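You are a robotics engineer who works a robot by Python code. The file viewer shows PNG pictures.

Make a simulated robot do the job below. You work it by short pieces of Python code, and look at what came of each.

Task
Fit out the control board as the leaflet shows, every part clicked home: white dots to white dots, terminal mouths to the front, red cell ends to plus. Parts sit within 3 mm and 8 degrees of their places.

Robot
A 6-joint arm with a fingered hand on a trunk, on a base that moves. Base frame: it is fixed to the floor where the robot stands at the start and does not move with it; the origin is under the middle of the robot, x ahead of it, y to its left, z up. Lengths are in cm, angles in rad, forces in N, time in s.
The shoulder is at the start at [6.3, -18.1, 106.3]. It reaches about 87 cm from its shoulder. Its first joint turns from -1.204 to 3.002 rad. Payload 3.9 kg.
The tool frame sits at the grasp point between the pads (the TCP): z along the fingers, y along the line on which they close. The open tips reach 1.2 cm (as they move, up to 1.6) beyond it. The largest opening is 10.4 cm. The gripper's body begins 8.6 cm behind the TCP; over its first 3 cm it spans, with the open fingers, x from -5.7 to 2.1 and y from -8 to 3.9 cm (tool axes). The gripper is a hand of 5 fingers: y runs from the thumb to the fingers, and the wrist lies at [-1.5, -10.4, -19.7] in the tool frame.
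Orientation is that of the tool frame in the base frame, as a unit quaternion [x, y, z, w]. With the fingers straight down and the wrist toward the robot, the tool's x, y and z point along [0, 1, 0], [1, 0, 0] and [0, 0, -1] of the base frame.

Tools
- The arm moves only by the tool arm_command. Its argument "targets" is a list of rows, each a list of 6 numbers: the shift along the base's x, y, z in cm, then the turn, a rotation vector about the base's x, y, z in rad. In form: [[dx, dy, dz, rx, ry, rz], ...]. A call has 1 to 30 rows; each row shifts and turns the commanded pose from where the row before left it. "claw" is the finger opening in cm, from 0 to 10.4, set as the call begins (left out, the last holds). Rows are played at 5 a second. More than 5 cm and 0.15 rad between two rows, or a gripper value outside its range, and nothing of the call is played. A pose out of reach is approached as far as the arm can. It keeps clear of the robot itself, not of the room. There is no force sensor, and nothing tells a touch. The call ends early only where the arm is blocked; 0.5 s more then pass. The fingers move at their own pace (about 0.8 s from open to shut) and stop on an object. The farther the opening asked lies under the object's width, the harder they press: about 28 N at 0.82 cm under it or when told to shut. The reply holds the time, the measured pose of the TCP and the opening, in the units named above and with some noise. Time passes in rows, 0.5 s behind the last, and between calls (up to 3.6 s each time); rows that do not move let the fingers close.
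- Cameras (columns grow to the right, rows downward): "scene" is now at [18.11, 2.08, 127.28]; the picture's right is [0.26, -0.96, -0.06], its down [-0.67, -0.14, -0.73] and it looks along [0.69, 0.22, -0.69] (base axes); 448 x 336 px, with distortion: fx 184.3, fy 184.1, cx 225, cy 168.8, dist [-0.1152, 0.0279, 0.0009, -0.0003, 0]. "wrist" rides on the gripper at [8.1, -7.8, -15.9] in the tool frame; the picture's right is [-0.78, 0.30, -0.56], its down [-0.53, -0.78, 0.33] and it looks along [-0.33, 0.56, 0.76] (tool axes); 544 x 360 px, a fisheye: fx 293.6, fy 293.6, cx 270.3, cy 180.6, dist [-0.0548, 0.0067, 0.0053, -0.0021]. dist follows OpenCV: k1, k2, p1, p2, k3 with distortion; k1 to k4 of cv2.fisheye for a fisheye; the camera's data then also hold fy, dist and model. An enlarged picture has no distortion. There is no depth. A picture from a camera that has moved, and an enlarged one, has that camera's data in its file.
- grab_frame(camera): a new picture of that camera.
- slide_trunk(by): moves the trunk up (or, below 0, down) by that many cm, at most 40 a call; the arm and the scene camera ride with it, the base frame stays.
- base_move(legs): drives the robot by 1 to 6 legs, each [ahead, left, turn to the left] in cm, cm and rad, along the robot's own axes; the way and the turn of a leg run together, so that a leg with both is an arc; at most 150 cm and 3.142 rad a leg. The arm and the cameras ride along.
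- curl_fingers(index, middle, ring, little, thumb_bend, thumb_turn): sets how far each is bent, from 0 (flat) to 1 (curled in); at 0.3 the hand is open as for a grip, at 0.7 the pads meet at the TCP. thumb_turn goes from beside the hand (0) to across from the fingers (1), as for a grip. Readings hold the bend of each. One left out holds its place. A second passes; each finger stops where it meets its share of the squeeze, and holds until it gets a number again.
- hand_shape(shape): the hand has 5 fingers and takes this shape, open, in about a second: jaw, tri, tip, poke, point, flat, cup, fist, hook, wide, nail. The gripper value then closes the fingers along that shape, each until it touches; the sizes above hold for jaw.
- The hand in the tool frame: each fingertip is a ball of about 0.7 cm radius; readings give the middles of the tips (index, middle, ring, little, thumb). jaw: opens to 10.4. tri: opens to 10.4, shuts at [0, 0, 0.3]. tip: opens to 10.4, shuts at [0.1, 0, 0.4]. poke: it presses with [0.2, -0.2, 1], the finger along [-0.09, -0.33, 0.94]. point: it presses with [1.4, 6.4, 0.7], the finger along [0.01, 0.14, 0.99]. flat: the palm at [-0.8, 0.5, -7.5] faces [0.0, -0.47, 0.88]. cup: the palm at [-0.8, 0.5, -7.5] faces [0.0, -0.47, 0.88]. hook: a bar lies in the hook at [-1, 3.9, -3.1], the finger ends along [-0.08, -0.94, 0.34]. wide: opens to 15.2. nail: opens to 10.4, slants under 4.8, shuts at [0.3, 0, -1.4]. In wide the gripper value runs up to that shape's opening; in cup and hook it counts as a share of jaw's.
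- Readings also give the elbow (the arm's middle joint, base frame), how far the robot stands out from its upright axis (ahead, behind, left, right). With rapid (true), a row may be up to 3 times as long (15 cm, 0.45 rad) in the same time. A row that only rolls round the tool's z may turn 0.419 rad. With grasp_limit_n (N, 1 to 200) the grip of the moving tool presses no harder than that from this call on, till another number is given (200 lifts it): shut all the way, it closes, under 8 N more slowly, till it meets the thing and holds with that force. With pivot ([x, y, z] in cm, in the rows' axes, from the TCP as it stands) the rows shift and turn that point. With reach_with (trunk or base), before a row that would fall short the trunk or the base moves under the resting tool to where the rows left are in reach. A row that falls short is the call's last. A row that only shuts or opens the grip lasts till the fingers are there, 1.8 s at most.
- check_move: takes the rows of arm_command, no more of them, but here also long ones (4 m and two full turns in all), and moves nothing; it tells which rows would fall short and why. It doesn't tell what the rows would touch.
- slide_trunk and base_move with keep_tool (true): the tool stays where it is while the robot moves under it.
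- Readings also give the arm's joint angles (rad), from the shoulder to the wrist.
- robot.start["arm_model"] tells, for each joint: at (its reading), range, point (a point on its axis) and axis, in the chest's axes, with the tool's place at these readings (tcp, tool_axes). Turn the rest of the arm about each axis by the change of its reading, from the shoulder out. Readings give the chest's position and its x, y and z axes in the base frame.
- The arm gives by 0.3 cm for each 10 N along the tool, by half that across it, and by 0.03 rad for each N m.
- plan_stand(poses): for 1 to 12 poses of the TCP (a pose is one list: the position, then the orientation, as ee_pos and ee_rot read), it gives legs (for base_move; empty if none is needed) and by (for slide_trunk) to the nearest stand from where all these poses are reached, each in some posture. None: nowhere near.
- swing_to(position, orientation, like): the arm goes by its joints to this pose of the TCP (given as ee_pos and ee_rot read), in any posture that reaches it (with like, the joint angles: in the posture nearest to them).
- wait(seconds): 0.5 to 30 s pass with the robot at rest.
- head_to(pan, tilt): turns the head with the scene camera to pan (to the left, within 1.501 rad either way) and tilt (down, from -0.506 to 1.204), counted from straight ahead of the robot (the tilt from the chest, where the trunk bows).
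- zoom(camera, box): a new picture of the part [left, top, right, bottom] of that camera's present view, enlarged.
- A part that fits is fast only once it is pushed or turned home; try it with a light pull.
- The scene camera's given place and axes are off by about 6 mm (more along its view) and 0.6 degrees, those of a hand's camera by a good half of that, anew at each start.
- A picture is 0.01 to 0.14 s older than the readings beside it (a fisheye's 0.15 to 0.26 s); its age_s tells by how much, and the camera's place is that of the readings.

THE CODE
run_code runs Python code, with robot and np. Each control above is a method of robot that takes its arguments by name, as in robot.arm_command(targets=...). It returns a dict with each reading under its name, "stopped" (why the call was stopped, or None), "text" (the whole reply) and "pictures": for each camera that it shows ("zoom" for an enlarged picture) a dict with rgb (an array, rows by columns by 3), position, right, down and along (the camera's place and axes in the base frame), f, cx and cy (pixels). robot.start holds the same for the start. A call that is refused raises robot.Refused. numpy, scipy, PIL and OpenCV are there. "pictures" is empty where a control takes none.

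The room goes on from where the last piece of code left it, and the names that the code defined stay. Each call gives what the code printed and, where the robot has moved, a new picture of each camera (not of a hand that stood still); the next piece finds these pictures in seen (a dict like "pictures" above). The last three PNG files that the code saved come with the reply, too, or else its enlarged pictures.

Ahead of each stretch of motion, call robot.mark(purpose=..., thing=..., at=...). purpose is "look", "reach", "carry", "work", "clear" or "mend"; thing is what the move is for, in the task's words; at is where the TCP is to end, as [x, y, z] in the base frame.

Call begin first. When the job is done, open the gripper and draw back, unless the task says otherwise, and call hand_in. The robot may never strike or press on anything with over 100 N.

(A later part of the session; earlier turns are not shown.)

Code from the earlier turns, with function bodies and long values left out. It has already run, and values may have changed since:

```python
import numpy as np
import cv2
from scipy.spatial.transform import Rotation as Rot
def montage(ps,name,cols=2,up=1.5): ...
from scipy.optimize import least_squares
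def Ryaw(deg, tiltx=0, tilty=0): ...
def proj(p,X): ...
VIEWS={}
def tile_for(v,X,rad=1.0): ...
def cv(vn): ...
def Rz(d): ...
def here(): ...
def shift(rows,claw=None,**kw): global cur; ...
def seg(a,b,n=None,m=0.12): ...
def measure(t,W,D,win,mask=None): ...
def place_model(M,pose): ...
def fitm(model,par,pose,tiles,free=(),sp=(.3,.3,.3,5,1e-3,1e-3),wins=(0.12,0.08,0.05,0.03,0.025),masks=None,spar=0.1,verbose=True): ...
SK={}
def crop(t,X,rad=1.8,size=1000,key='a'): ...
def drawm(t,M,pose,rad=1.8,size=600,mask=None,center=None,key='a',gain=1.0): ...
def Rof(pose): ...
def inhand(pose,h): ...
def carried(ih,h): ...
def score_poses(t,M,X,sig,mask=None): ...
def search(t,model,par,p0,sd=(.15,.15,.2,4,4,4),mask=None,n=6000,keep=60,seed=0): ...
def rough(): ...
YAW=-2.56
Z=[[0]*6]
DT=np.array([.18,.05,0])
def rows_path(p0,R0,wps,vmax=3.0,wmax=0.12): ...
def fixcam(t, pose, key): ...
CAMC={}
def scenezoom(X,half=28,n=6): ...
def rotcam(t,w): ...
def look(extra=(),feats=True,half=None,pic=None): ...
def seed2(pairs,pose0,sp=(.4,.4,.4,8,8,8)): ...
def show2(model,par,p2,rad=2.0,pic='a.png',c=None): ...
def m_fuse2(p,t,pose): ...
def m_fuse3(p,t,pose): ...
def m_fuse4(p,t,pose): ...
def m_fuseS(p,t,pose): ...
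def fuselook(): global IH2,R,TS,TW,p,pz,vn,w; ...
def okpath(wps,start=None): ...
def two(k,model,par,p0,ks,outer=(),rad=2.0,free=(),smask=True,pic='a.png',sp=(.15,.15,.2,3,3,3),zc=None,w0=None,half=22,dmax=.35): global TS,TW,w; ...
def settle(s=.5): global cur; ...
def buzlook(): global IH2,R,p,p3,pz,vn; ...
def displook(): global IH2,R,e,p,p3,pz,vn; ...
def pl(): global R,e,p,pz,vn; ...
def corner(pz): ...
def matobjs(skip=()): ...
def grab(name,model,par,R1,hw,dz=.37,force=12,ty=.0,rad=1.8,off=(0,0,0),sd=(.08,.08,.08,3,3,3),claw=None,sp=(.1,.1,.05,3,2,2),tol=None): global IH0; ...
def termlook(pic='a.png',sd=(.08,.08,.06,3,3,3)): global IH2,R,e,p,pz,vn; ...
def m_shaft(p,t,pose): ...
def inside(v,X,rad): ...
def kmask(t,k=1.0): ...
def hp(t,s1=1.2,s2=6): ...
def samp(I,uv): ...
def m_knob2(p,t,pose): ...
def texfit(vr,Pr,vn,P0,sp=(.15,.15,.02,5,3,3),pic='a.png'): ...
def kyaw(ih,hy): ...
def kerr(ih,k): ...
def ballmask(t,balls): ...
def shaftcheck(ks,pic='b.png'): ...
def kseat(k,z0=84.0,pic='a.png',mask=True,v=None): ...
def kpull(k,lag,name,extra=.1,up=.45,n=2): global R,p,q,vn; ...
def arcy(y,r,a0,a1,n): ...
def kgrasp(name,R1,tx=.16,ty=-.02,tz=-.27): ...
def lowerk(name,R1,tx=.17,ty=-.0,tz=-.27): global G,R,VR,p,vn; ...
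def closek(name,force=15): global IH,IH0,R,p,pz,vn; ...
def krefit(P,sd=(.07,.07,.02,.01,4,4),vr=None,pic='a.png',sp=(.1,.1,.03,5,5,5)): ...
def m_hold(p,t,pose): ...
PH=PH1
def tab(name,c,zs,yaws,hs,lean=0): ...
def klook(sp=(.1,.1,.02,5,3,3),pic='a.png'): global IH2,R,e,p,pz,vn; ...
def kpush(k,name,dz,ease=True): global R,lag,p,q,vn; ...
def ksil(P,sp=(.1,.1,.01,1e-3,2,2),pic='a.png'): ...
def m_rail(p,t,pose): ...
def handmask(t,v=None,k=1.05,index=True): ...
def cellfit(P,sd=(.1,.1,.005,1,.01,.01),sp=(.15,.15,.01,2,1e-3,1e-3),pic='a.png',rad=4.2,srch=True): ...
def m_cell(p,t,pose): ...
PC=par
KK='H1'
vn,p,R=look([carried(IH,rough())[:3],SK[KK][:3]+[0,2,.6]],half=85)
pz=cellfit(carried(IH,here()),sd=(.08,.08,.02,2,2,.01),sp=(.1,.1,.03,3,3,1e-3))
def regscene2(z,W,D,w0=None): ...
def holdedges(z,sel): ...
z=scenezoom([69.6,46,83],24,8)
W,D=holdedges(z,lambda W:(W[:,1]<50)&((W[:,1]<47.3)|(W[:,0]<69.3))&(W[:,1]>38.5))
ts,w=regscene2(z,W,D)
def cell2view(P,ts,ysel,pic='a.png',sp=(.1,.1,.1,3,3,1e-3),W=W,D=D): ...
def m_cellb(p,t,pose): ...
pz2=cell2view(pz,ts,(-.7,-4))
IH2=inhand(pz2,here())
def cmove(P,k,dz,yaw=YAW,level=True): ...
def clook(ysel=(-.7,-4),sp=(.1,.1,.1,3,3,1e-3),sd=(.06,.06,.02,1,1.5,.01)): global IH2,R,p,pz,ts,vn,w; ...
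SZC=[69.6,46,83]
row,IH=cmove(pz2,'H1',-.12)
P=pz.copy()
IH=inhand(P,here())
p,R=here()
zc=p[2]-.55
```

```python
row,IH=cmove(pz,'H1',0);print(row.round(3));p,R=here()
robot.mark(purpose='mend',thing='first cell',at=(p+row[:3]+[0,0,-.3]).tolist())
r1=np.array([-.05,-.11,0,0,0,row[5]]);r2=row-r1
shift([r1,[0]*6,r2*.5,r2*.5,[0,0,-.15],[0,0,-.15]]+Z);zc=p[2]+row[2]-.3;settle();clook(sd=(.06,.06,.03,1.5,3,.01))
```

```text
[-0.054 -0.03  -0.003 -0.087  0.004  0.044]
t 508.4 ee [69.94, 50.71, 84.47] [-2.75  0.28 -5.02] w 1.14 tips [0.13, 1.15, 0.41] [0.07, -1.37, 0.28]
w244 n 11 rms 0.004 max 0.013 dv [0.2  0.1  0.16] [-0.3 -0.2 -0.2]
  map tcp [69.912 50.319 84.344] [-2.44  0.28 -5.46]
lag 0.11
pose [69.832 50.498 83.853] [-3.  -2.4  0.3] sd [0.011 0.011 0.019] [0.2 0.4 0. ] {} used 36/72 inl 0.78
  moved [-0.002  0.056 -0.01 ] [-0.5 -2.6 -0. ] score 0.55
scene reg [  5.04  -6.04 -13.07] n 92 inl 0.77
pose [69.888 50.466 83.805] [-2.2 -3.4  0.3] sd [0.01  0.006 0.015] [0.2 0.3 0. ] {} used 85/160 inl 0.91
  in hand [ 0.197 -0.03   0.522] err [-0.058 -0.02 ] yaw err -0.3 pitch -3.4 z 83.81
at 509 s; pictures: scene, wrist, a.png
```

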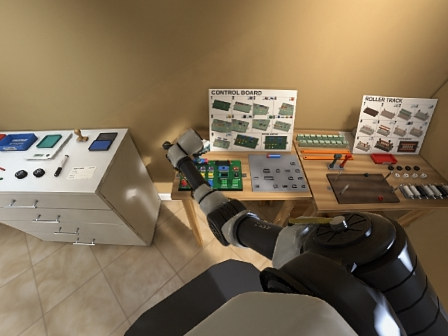

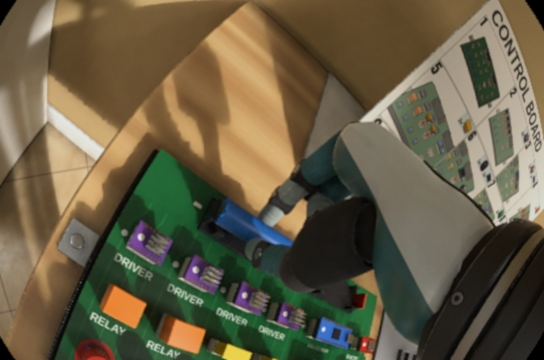

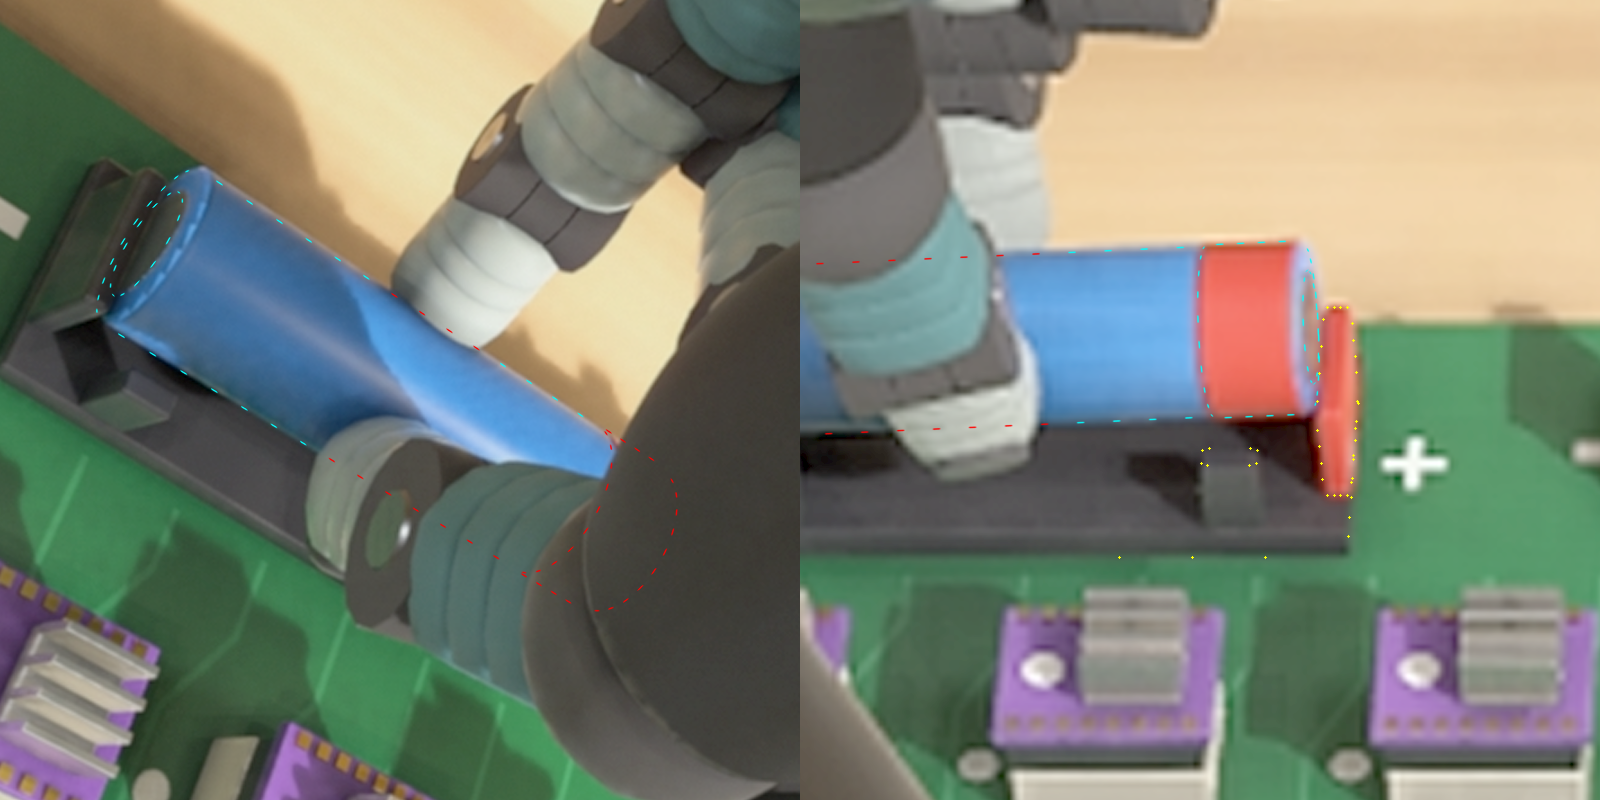

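```python
row,IH=cmove(pz,'H1',0);row[0]+=.02;print(row.round(3));p,R=here()
robot.mark(purpose='carry',thing='first cell',at=(p+row[:3]+[0,0,-.65]).tolist())
shift([row+[0,0,-.1,0,0,0],[0,0,-.2],[0,0,-.2],[0,0,-.2]]+Z);zc=p[2]+row[2]-.7;settle();clook(sd=(.06,.06,.06,1.5,2,.01))
```

```text
[-0.04  -0.052  0.001  0.06  -0.003 -0.006]
t 510.0 ee [69.96, 50.69, 84.21] [-3.32 -0.03 -1.7 ] w 1.13 tips [0.13, 1.15, 0.41] [0.07, -1.37, 0.28]
w245 n 11 rms 0.004 max 0.015 dv [0.06 0.11 0.  ] [-0.7 -3.2 -0.2]
  map tcp [69.902 50.317 84.066] [-3.02 -0.05 -2.11]
lag 0.42
pose [69.877 50.46  83.596] [-2.1 -3.6 -0. ] sd [0.011 0.009 0.019] [0.2 0.4 0. ] {} used 38/72 inl 0.66
  moved [-0.006 -0.036  0.06 ] [ 0.7 -3.5  0. ] score 0.56
scene reg [  4.41  -6.04 -12.36] n 92 inl 0.77
pose [69.845 50.485 83.675] [-2.5 -3.2 -0. ] sd [0.01  0.006 0.016] [0.2 0.3 0. ] {} used 87/160 inl 0.76
  in hand [ 0.179 -0.068  0.384] err [-0.015 -0.04 ] yaw err -0.1 pitch -3.2 z 83.67
at 511 s; pictures: scene, wrist, a.png
```

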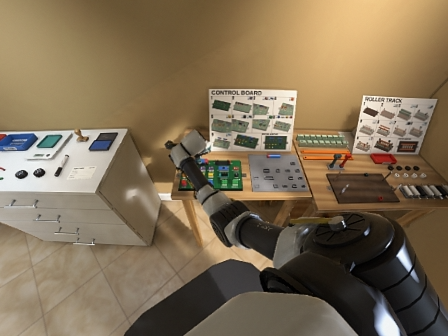

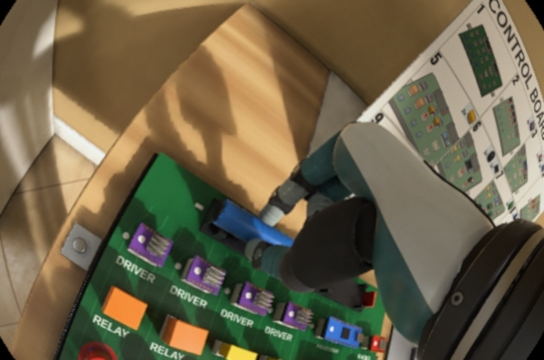

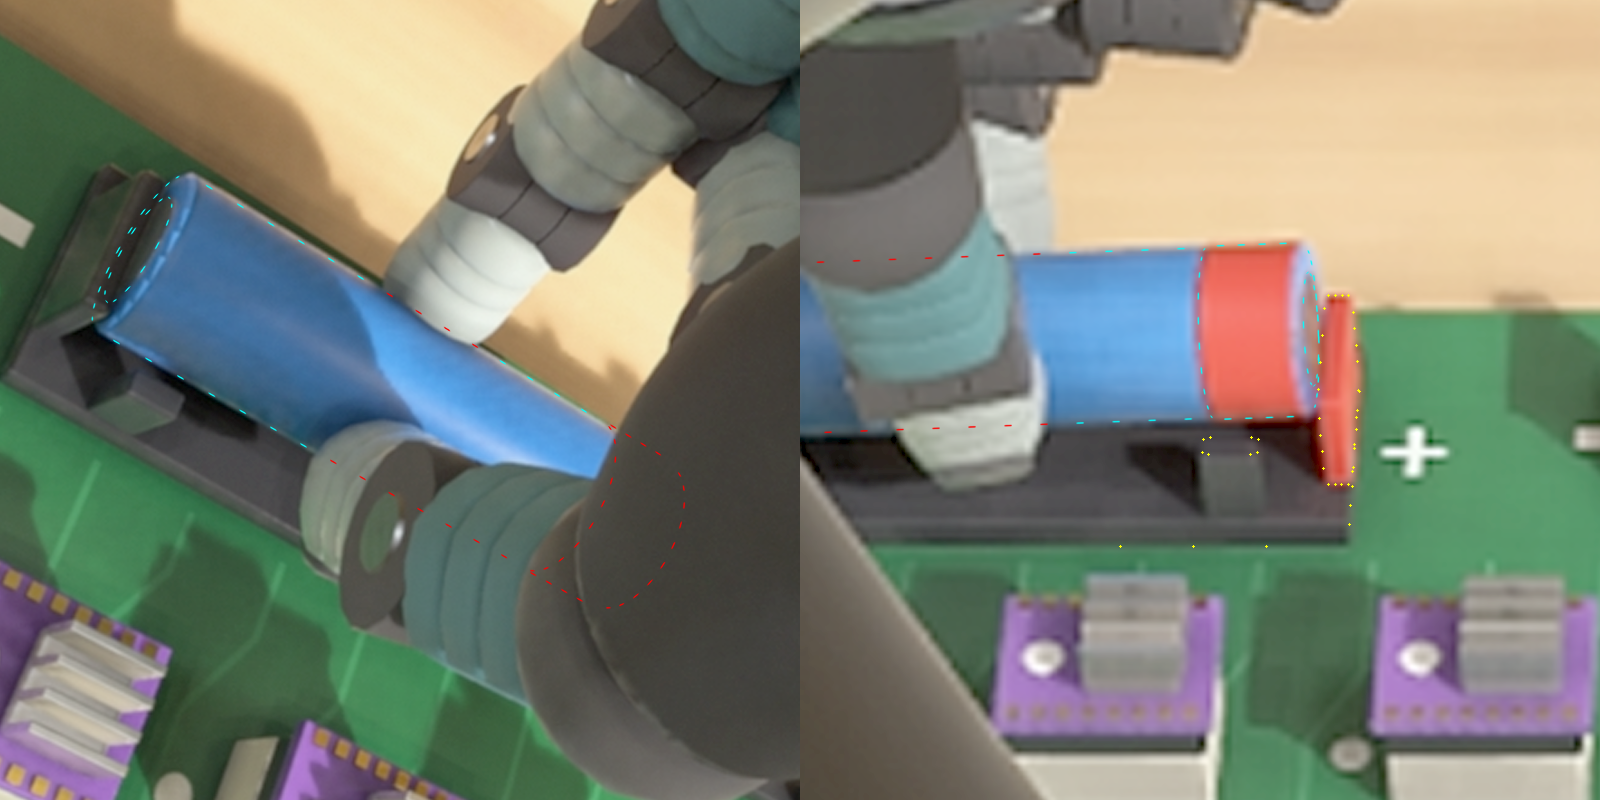

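```python
t=tile_for(cv(vn),pz[:3],3.8);cL=pz[:3]+Rof(pz)@[0,3.1,-.2];cR=pz[:3]+Rof(pz)@[0,-3.1,-.3]
v=VIEWS[vn];u=proj(cv(vn)['full'],cL)[0];zz=[robot.zoom(camera='wrist',box=[int(u[0]-30),int(u[1]-30),int(u[0]+30),int(u[1]+30)])['pictures']['zoom'] for _ in range(4)]
a=np.mean([np.asarray(q_['rgb'],float) for q_ in zz],0);a=(255*(a/255)**(1/2.0)).astype(np.uint8)
z2=scenezoom(cR,8,10);b=(255*(np.clip(z2['rgb'],0,255)/255)**(1/1.6)).astype(np.uint8)
montage([cv2.resize(a,(800,800),interpolation=cv2.INTER_CUBIC),cv2.resize(b,(1000,750),interpolation=cv2.INTER_CUBIC)],'a.png',2,.9)
```

```text
at 511 s; pictures: a.png
```

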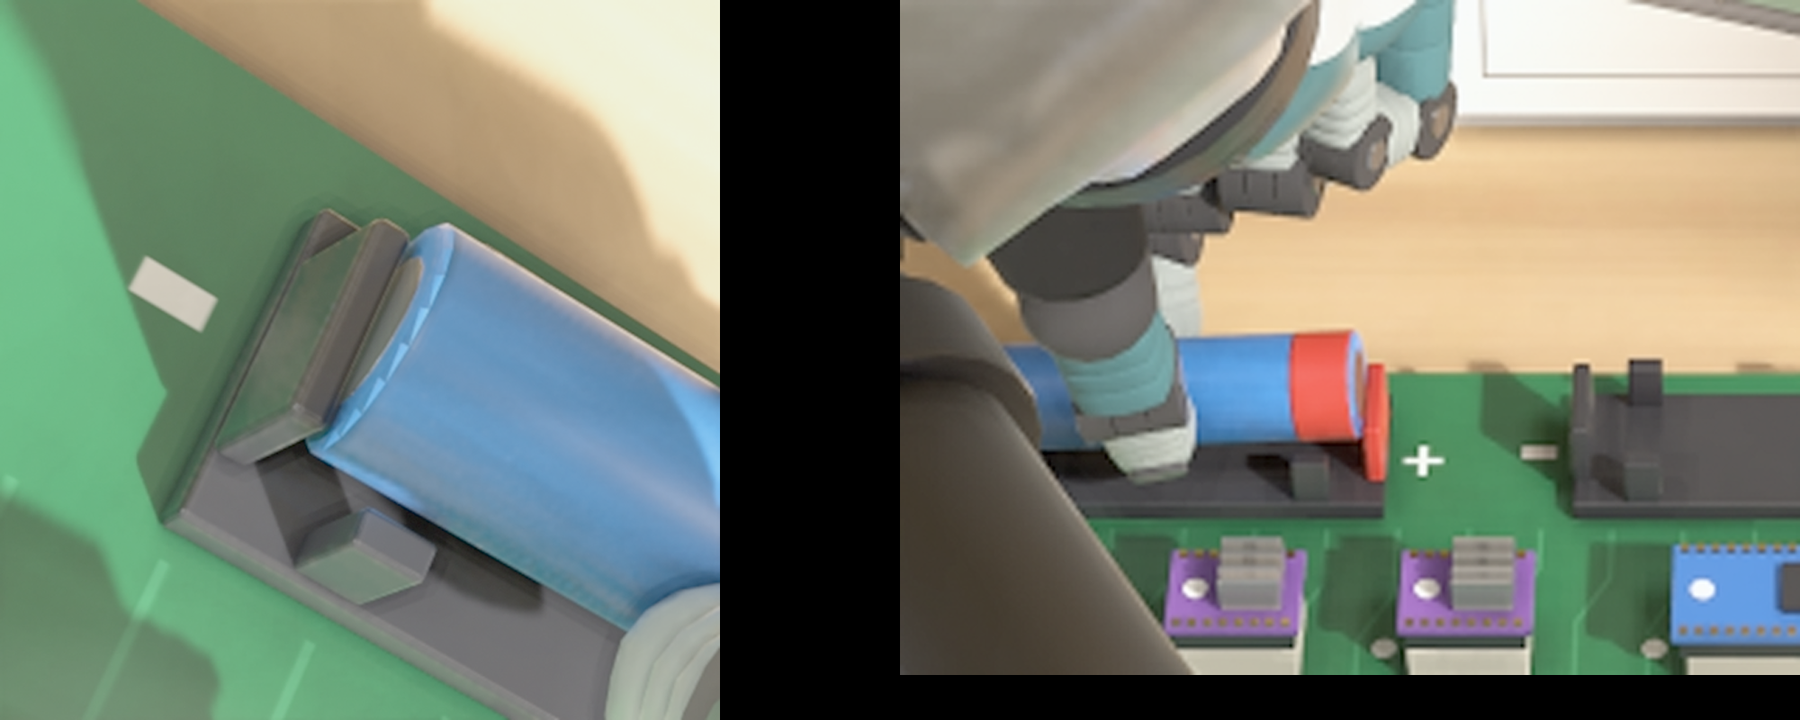

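```python
p,R=here();robot.mark(purpose='mend',thing='first cell',at=(p+[0,0,-.3]).tolist())
shift([[0,0,.12],[0,0,0]],claw=2.4);zc=None;settle()
def cstand(P,ysel=(-.7,-4),sd=(.05,.05,.25,.5,2.5,.01)):
    global vn,p,R,pz,ts,w
    vn,p,R=look([P[:3],SK[KK][:3]+[0,2,.6]],half=85);t=tile_for(cv(vn),P[:3],3.8);CAMC.clear()
    z=scenezoom(SZC,24,8);ts,w=regscene2(z,W,D)
    P=P.copy();P[:2]=SK[KK][:2];P[3]=YAW;P[5]=0
    P1,sc=search(t,m_cellb,PC,P,(.02,.02,sd[2],.3,sd[4],.01),handmask(t),n=3000);print('  search',P1.round(2),'%.2f'%sc)
    pz=cell2view(P1,ts,ysel,W=W,D=D);print('  err',(SK[KK]-pz)[:2].round(3),'pitch %.1f z %.2f'%(pz[4],pz[2]),'in tool',(R.T@(pz[:3]-p)).round(2))
cstand(np.r_[pz[:2],83.45,YAW,-1.5,0])
```

```text
t 511.5 ee [69.85, 50.54, 83.8] [-3.24  0.22 -2.1 ] w 2.38 tips [-0.01, 1.96, 0.37] [-0.03, -2.11, 0.27]
w246 n 12 rms 0.007 max 0.021 dv [ 0.13  0.2  -0.05] [-0.5 -1.2  0.1]
  map tcp [69.797 50.169 83.668] [-2.99  0.14 -2.34]
scene reg [  4.24  -5.94 -12.24] n 91 inl 0.77
  search [69.84 50.47 83.63 -2.51 -3.43  0.  ] 0.64
pose [69.817 50.49  83.705] [-2.1 -3.5  0. ] sd [0.009 0.007 0.016] [0.2 0.3 0. ] {} used 93/160 inl 0.71
  err [ 0.013 -0.045] pitch -3.5 z 83.70 in tool [ 0.32  0.   -0.05]
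at 512 s; pictures: scene, wrist, a.png
```

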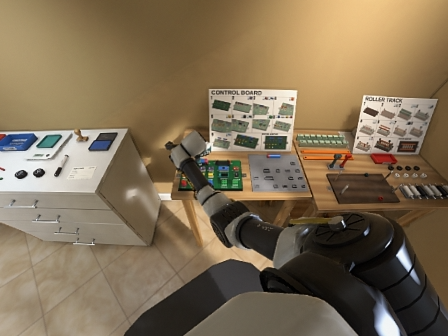

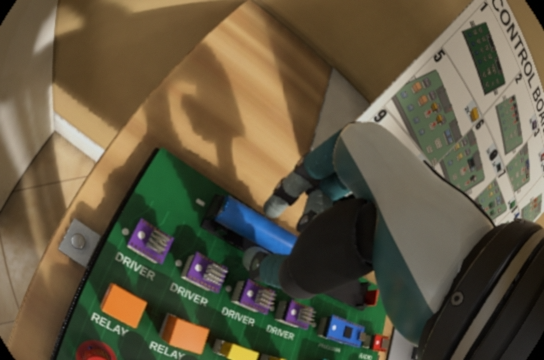

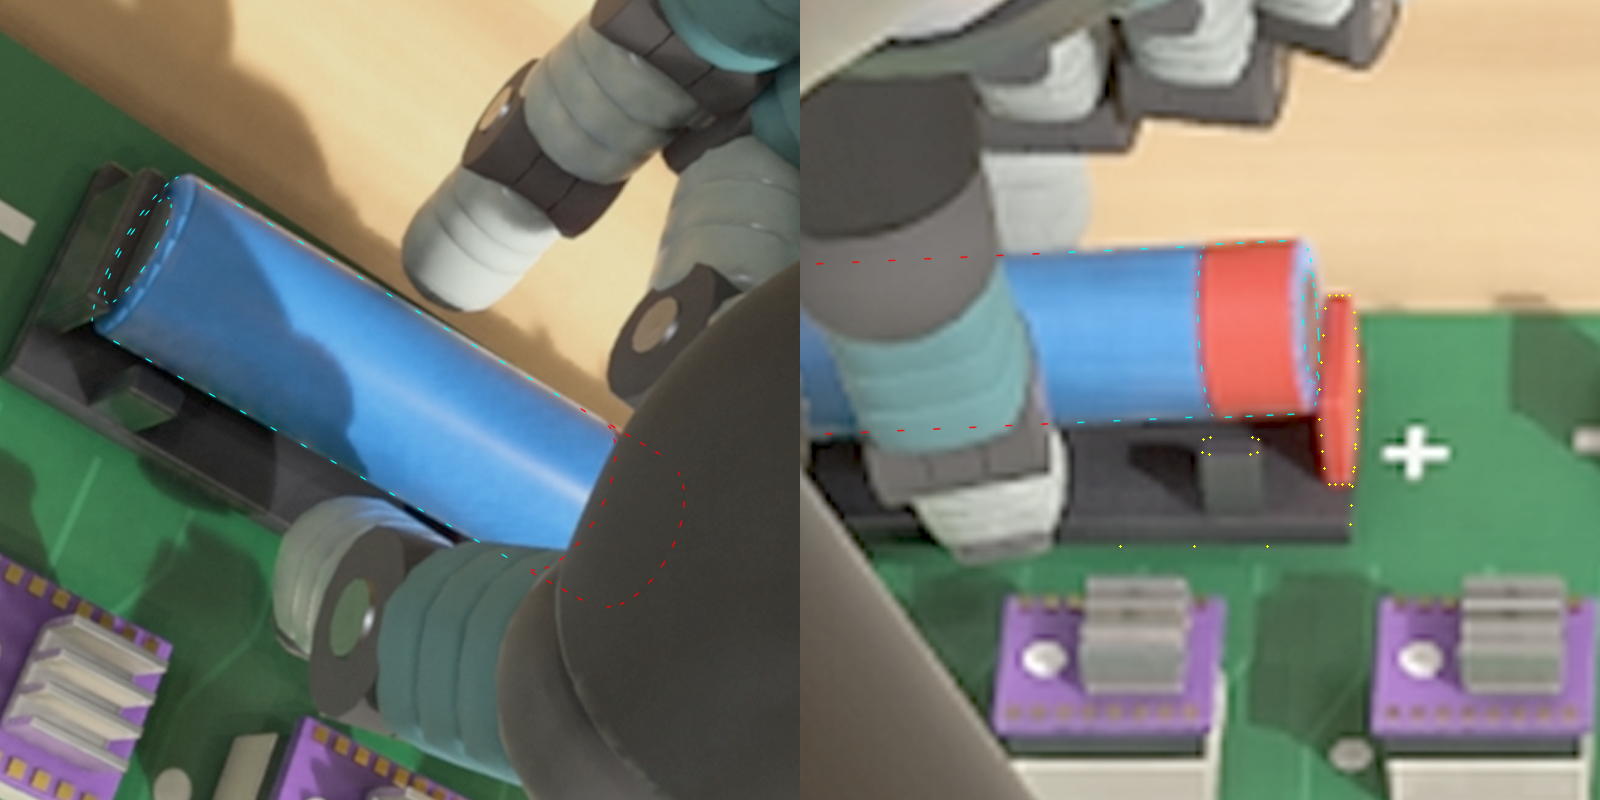

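```python
p,R=here();R1=Ryaw(YAW);c=np.r_[SK['H1'][:2],83.75]+Rz(YAW)@[0,-1.1,0];G=c-R1@[.08,-.05,.5];print(G)
robot.mark(purpose='mend',thing='first cell',at=(G-[0,0,.55]).tolist())
rows=rows_path(p,R,[(G,R1,.6)]);shift(rows+Z)
shift(Z,claw=0,grasp_limit_n=15)
shift([[0,0,-.2],[0,0,-.2],[0,0,-.2],[0,0,-.2]]+Z);zc=G[2]-.8;settle()
cstand(np.r_[pz[:2],83.35,YAW,0,0],ysel=(-1.9,-4));print('lag %.2f'%(p[2]-zc))
```

```text
[69.8269752  49.26452042 84.25      ]
t 512.8 ee [69.95, 49.73, 84.4] [-2.76  0.23  0.41] w 2.35 tips [-0.01, 1.96, 0.37] [-0.05, -2.0, 0.27]
t 514.3 ee [69.98, 49.95, 84.95] [-2.84 -0.17  0.48] w 0.87 tips [0.22, 0.46, 0.21] [-0.11, -0.91, 0.08]
t 515.5 ee [70.02, 49.72, 84.27] [-2.91 -0.34  0.64] w 1.16 tips [0.21, 0.54, 0.12] [-0.03, -1.0, 0.12]
w247 n 12 rms 0.006 max 0.016 dv [0.1  0.01 0.09] [-0.6 -0.9  0. ]
  map tcp [70.042 49.395 84.189] [-2.51 -0.54  0.13]
scene reg [  4.86  -6.08 -12.9 ] n 91 inl 0.76
  search [69.82 50.45 83.27 -2.24  0.19 -0.  ] 0.64
pose [69.826 50.466 83.288] [-1.3  1.5 -0. ] sd [0.011 0.005 0.018] [0.2 0.3 0. ] {} used 89/160 inl 0.78
  err [ 0.004 -0.02 ] pitch 1.5 z 83.29 in tool [ 1.06 -0.27  0.9 ]
lag 0.74
at 516 s; pictures: scene, wrist, a.png
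```

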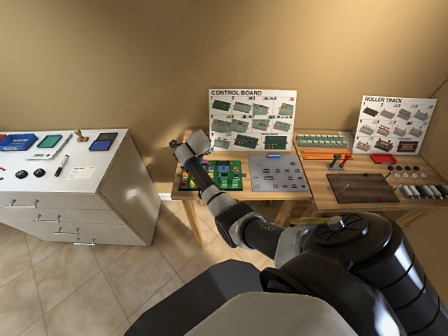

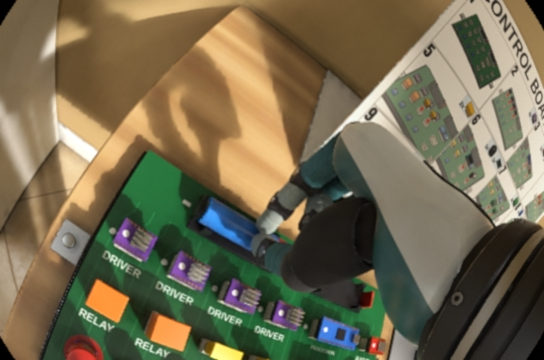

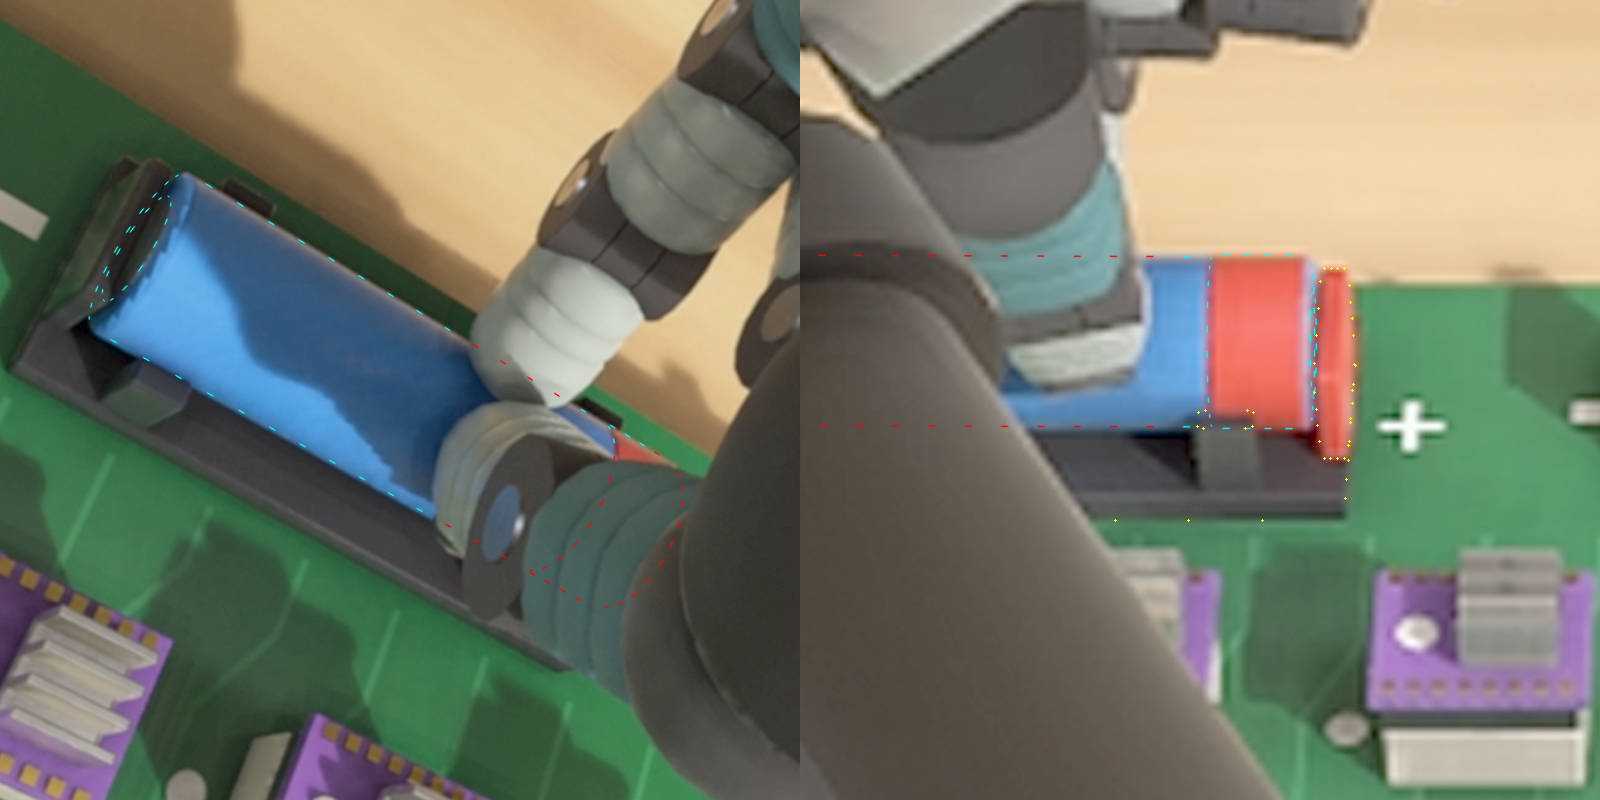

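```python
def m_cellh(p,t,pose):
    c=fixcam(t,pose,'cell');a=np.arctan2(c[2],c[0]);h=np.arccos(p['r']/np.hypot(c[0],c[2]));o=[];r=p['r']
    for s in(-1,1):
        b=a+s*h
        for y0,y1,n,rr in((-2.0,2.0,14,r),(2.75,3.15,3,r),(-3.1,-2.75,3,r+.015)):o+=seg((rr*np.cos(b),y0,rr*np.sin(b)),(rr*np.cos(b),y1,rr*np.sin(b)),n,.05)
    o+=arcy(-p['yb'],r+.01,a-h*.6,a+h*.6,8)
    return o
def cseat(k,z0=83.25,pic='a.png',ts=None,ysel=(-1.9,-4)):
    P=np.r_[SK[k][:2],z0,YAW,0,0];t=tile_for(cv(vn),P[:3],3.8);mk=handmask(t);CAMC.clear()
    P1,sc=search(t,m_cellh,PC,P,(.002,.02,.2,.01,2,.01),mk,n=2000)
    x,_=fitm(m_cellh,PC,P1,[t],sp=(.003,.03,.2,.03,2,1e-3),wins=(.06,.04,.03),masks=[mk]);print('  %s axis z %.3f pitch %.1f ends L %.2f R %.2f'%(k,x[2],x[4],x[2]+3.24*np.radians(x[4]),x[2]-3.24*np.radians(x[4])))
    ims=[drawm(t,m_cellh(PC,t,x),x,4.2,800,mask=mk,gain=1.5,center=x[:3])]
    if ts is not None:ims.append(drawm(ts,m_cellh(PC,ts,x),x,4.2,800,gain=1.8,center=x[:3]+[0,-2,-1]))
    montage(ims,pic,len(ims),1);return x
x=cseat('H1',ts=ts)
```

```text
pose [69.828 50.459 83.287] [-2.6 -0.6 -0. ] sd [0.003 0.03  0.018] [0.  0.5 0. ] {} used 21/48 inl 0.52
  H1 axis z 83.287 pitch -0.6 ends L 83.25 R 83.32
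at 516 s; pictures: a.png
```

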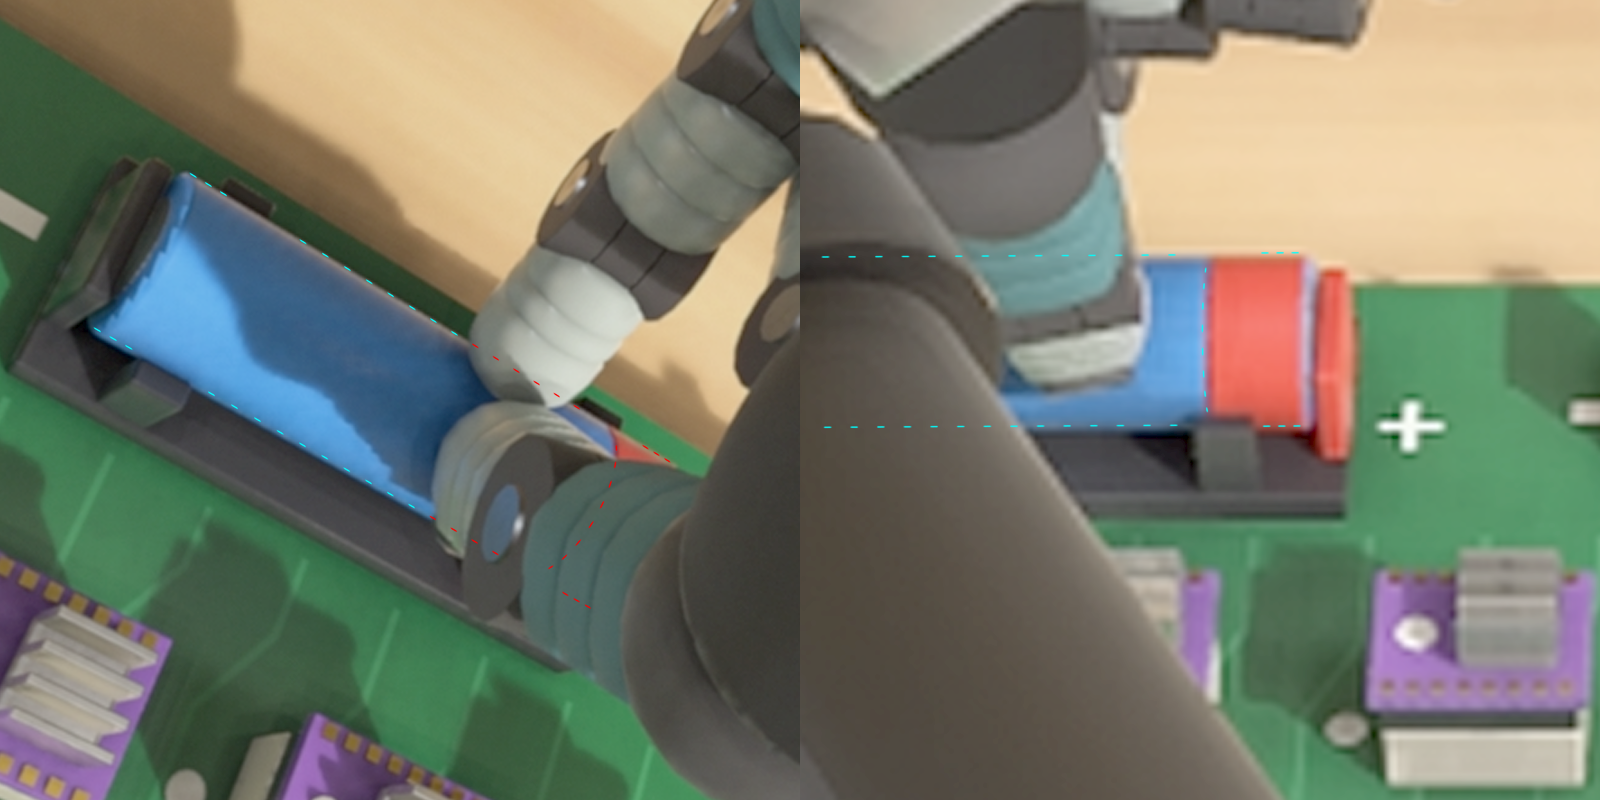

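```python
robot.mark(purpose='work',thing='first cell',at=[69.83,49.26,83.95])
shift([[0,0,.3],[0,0,-.1],[0,0,-.15],[0,0,0]],claw=2.3,grasp_limit_n=12);settle()
vn,p,R=look([x[:3],SK[KK][:3]+[0,2,.6]],half=85);z=scenezoom(SZC,24,8);ts,w=regscene2(z,W,D);x=cseat('H1',ts=ts);print('in tool',(R.T@(x[:3]-p)).round(2))
```

```text
t 517.2 ee [69.82, 49.77, 83.59] [-2.76  0.08  0.24] w 2.38 tips [0.02, 1.78, 0.45] [-0.06, -1.97, 0.31]
w248 n 12 rms 0.004 max 0.015 dv [ 0.17  0.08 -0.05] [-0.3 -0.9 -0.8]
  map tcp [69.825 49.343 83.484] [-2.56 -0.12 -0.04]
scene reg [  4.45  -6.   -12.5 ] n 94 inl 0.79
pose [69.83  50.492 83.312] [-2.6 -0.8  0. ] sd [0.003 0.009 0.009] [0.  0.3 0. ] {} used 36/48 inl 0.67
  H1 axis z 83.312 pitch -0.8 ends L 83.27 R 83.36
in tool [ 1.15 -0.05  0.17]
at 518 s; pictures: scene, wrist, a.png
```

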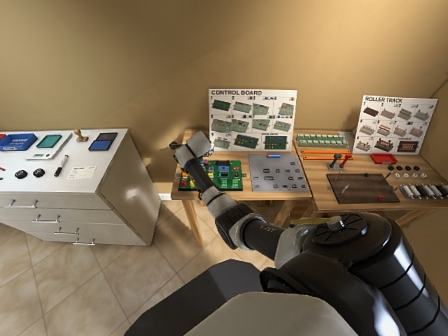

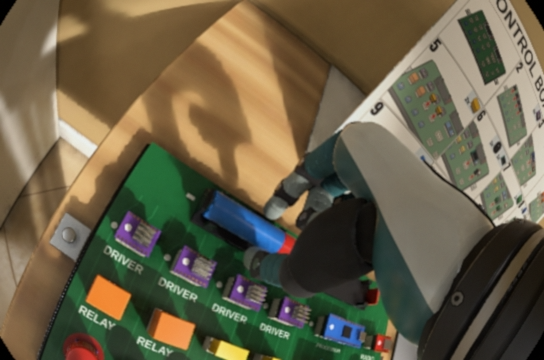

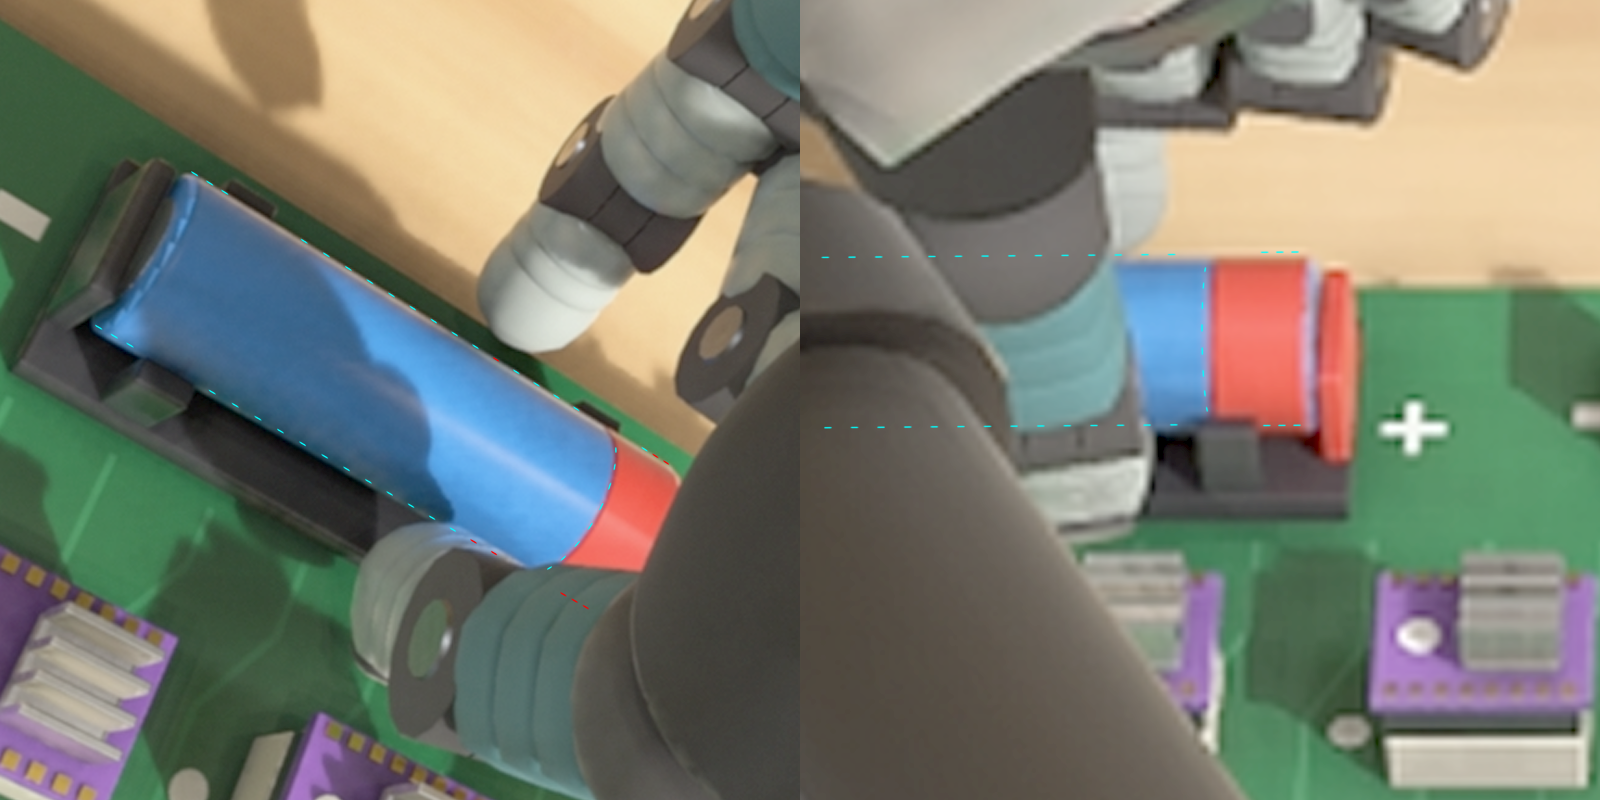

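```python
x0=x.copy();ts0=ts;vn0=vn;p0=p.copy()
shift([[0,0,0]]*3,claw=0,grasp_limit_n=3)
shift([[0,0,.2],[0,0,.2]]+Z*2)
vn,p,R=look([x[:3],SK[KK][:3]+[0,2,.6]],half=85);print('hand rose %.2f'%(p[2]-p0[2]));z=scenezoom(SZC,24,8);ts,w=regscene2(z,W,D)
def cmp2(x0,va,tsa,vb,tsb,pic='a.png'):
    ims=[]
    for v,s in((va,tsa),(vb,tsb)):
        t=tile_for(cv(v),x0[:3],3.8);ims+=[drawm(t,m_cellh(PC,t,x0),x0,4.0,700,gain=1.5,center=x0[:3]),drawm(s,m_cellh(PC,s,x0),x0,2.5,700,gain=1.8,center=x0[:3]+[0,-2,-.3])]
    montage(ims,pic,2,1)
cmp2(x0,vn0,ts0,vn,ts)
```

```text
t 519.1 ee [69.82, 49.75, 83.62] [-2.76  0.08  0.24] w 1.28 tips [-0.01, 1.31, 0.5] [0.0, -1.49, 0.26]
t 520.2 ee [69.86, 49.63, 84.05] [-3.08  0.07  0.41] w 1.17 tips [0.05, 1.18, 0.36] [-0.04, -1.45, 0.31]
w249 n 12 rms 0.006 max 0.015 dv [0.08 0.   0.09] [-0.1 -1.6 -0.5]
  map tcp [69.818 49.278 83.939] [-2.57 -0.11 -0.01]
hand rose 0.45
scene reg [  4.48  -5.91 -12.58] n 92 inl 0.76
at 520 s; pictures: scene, wrist, a.png
```

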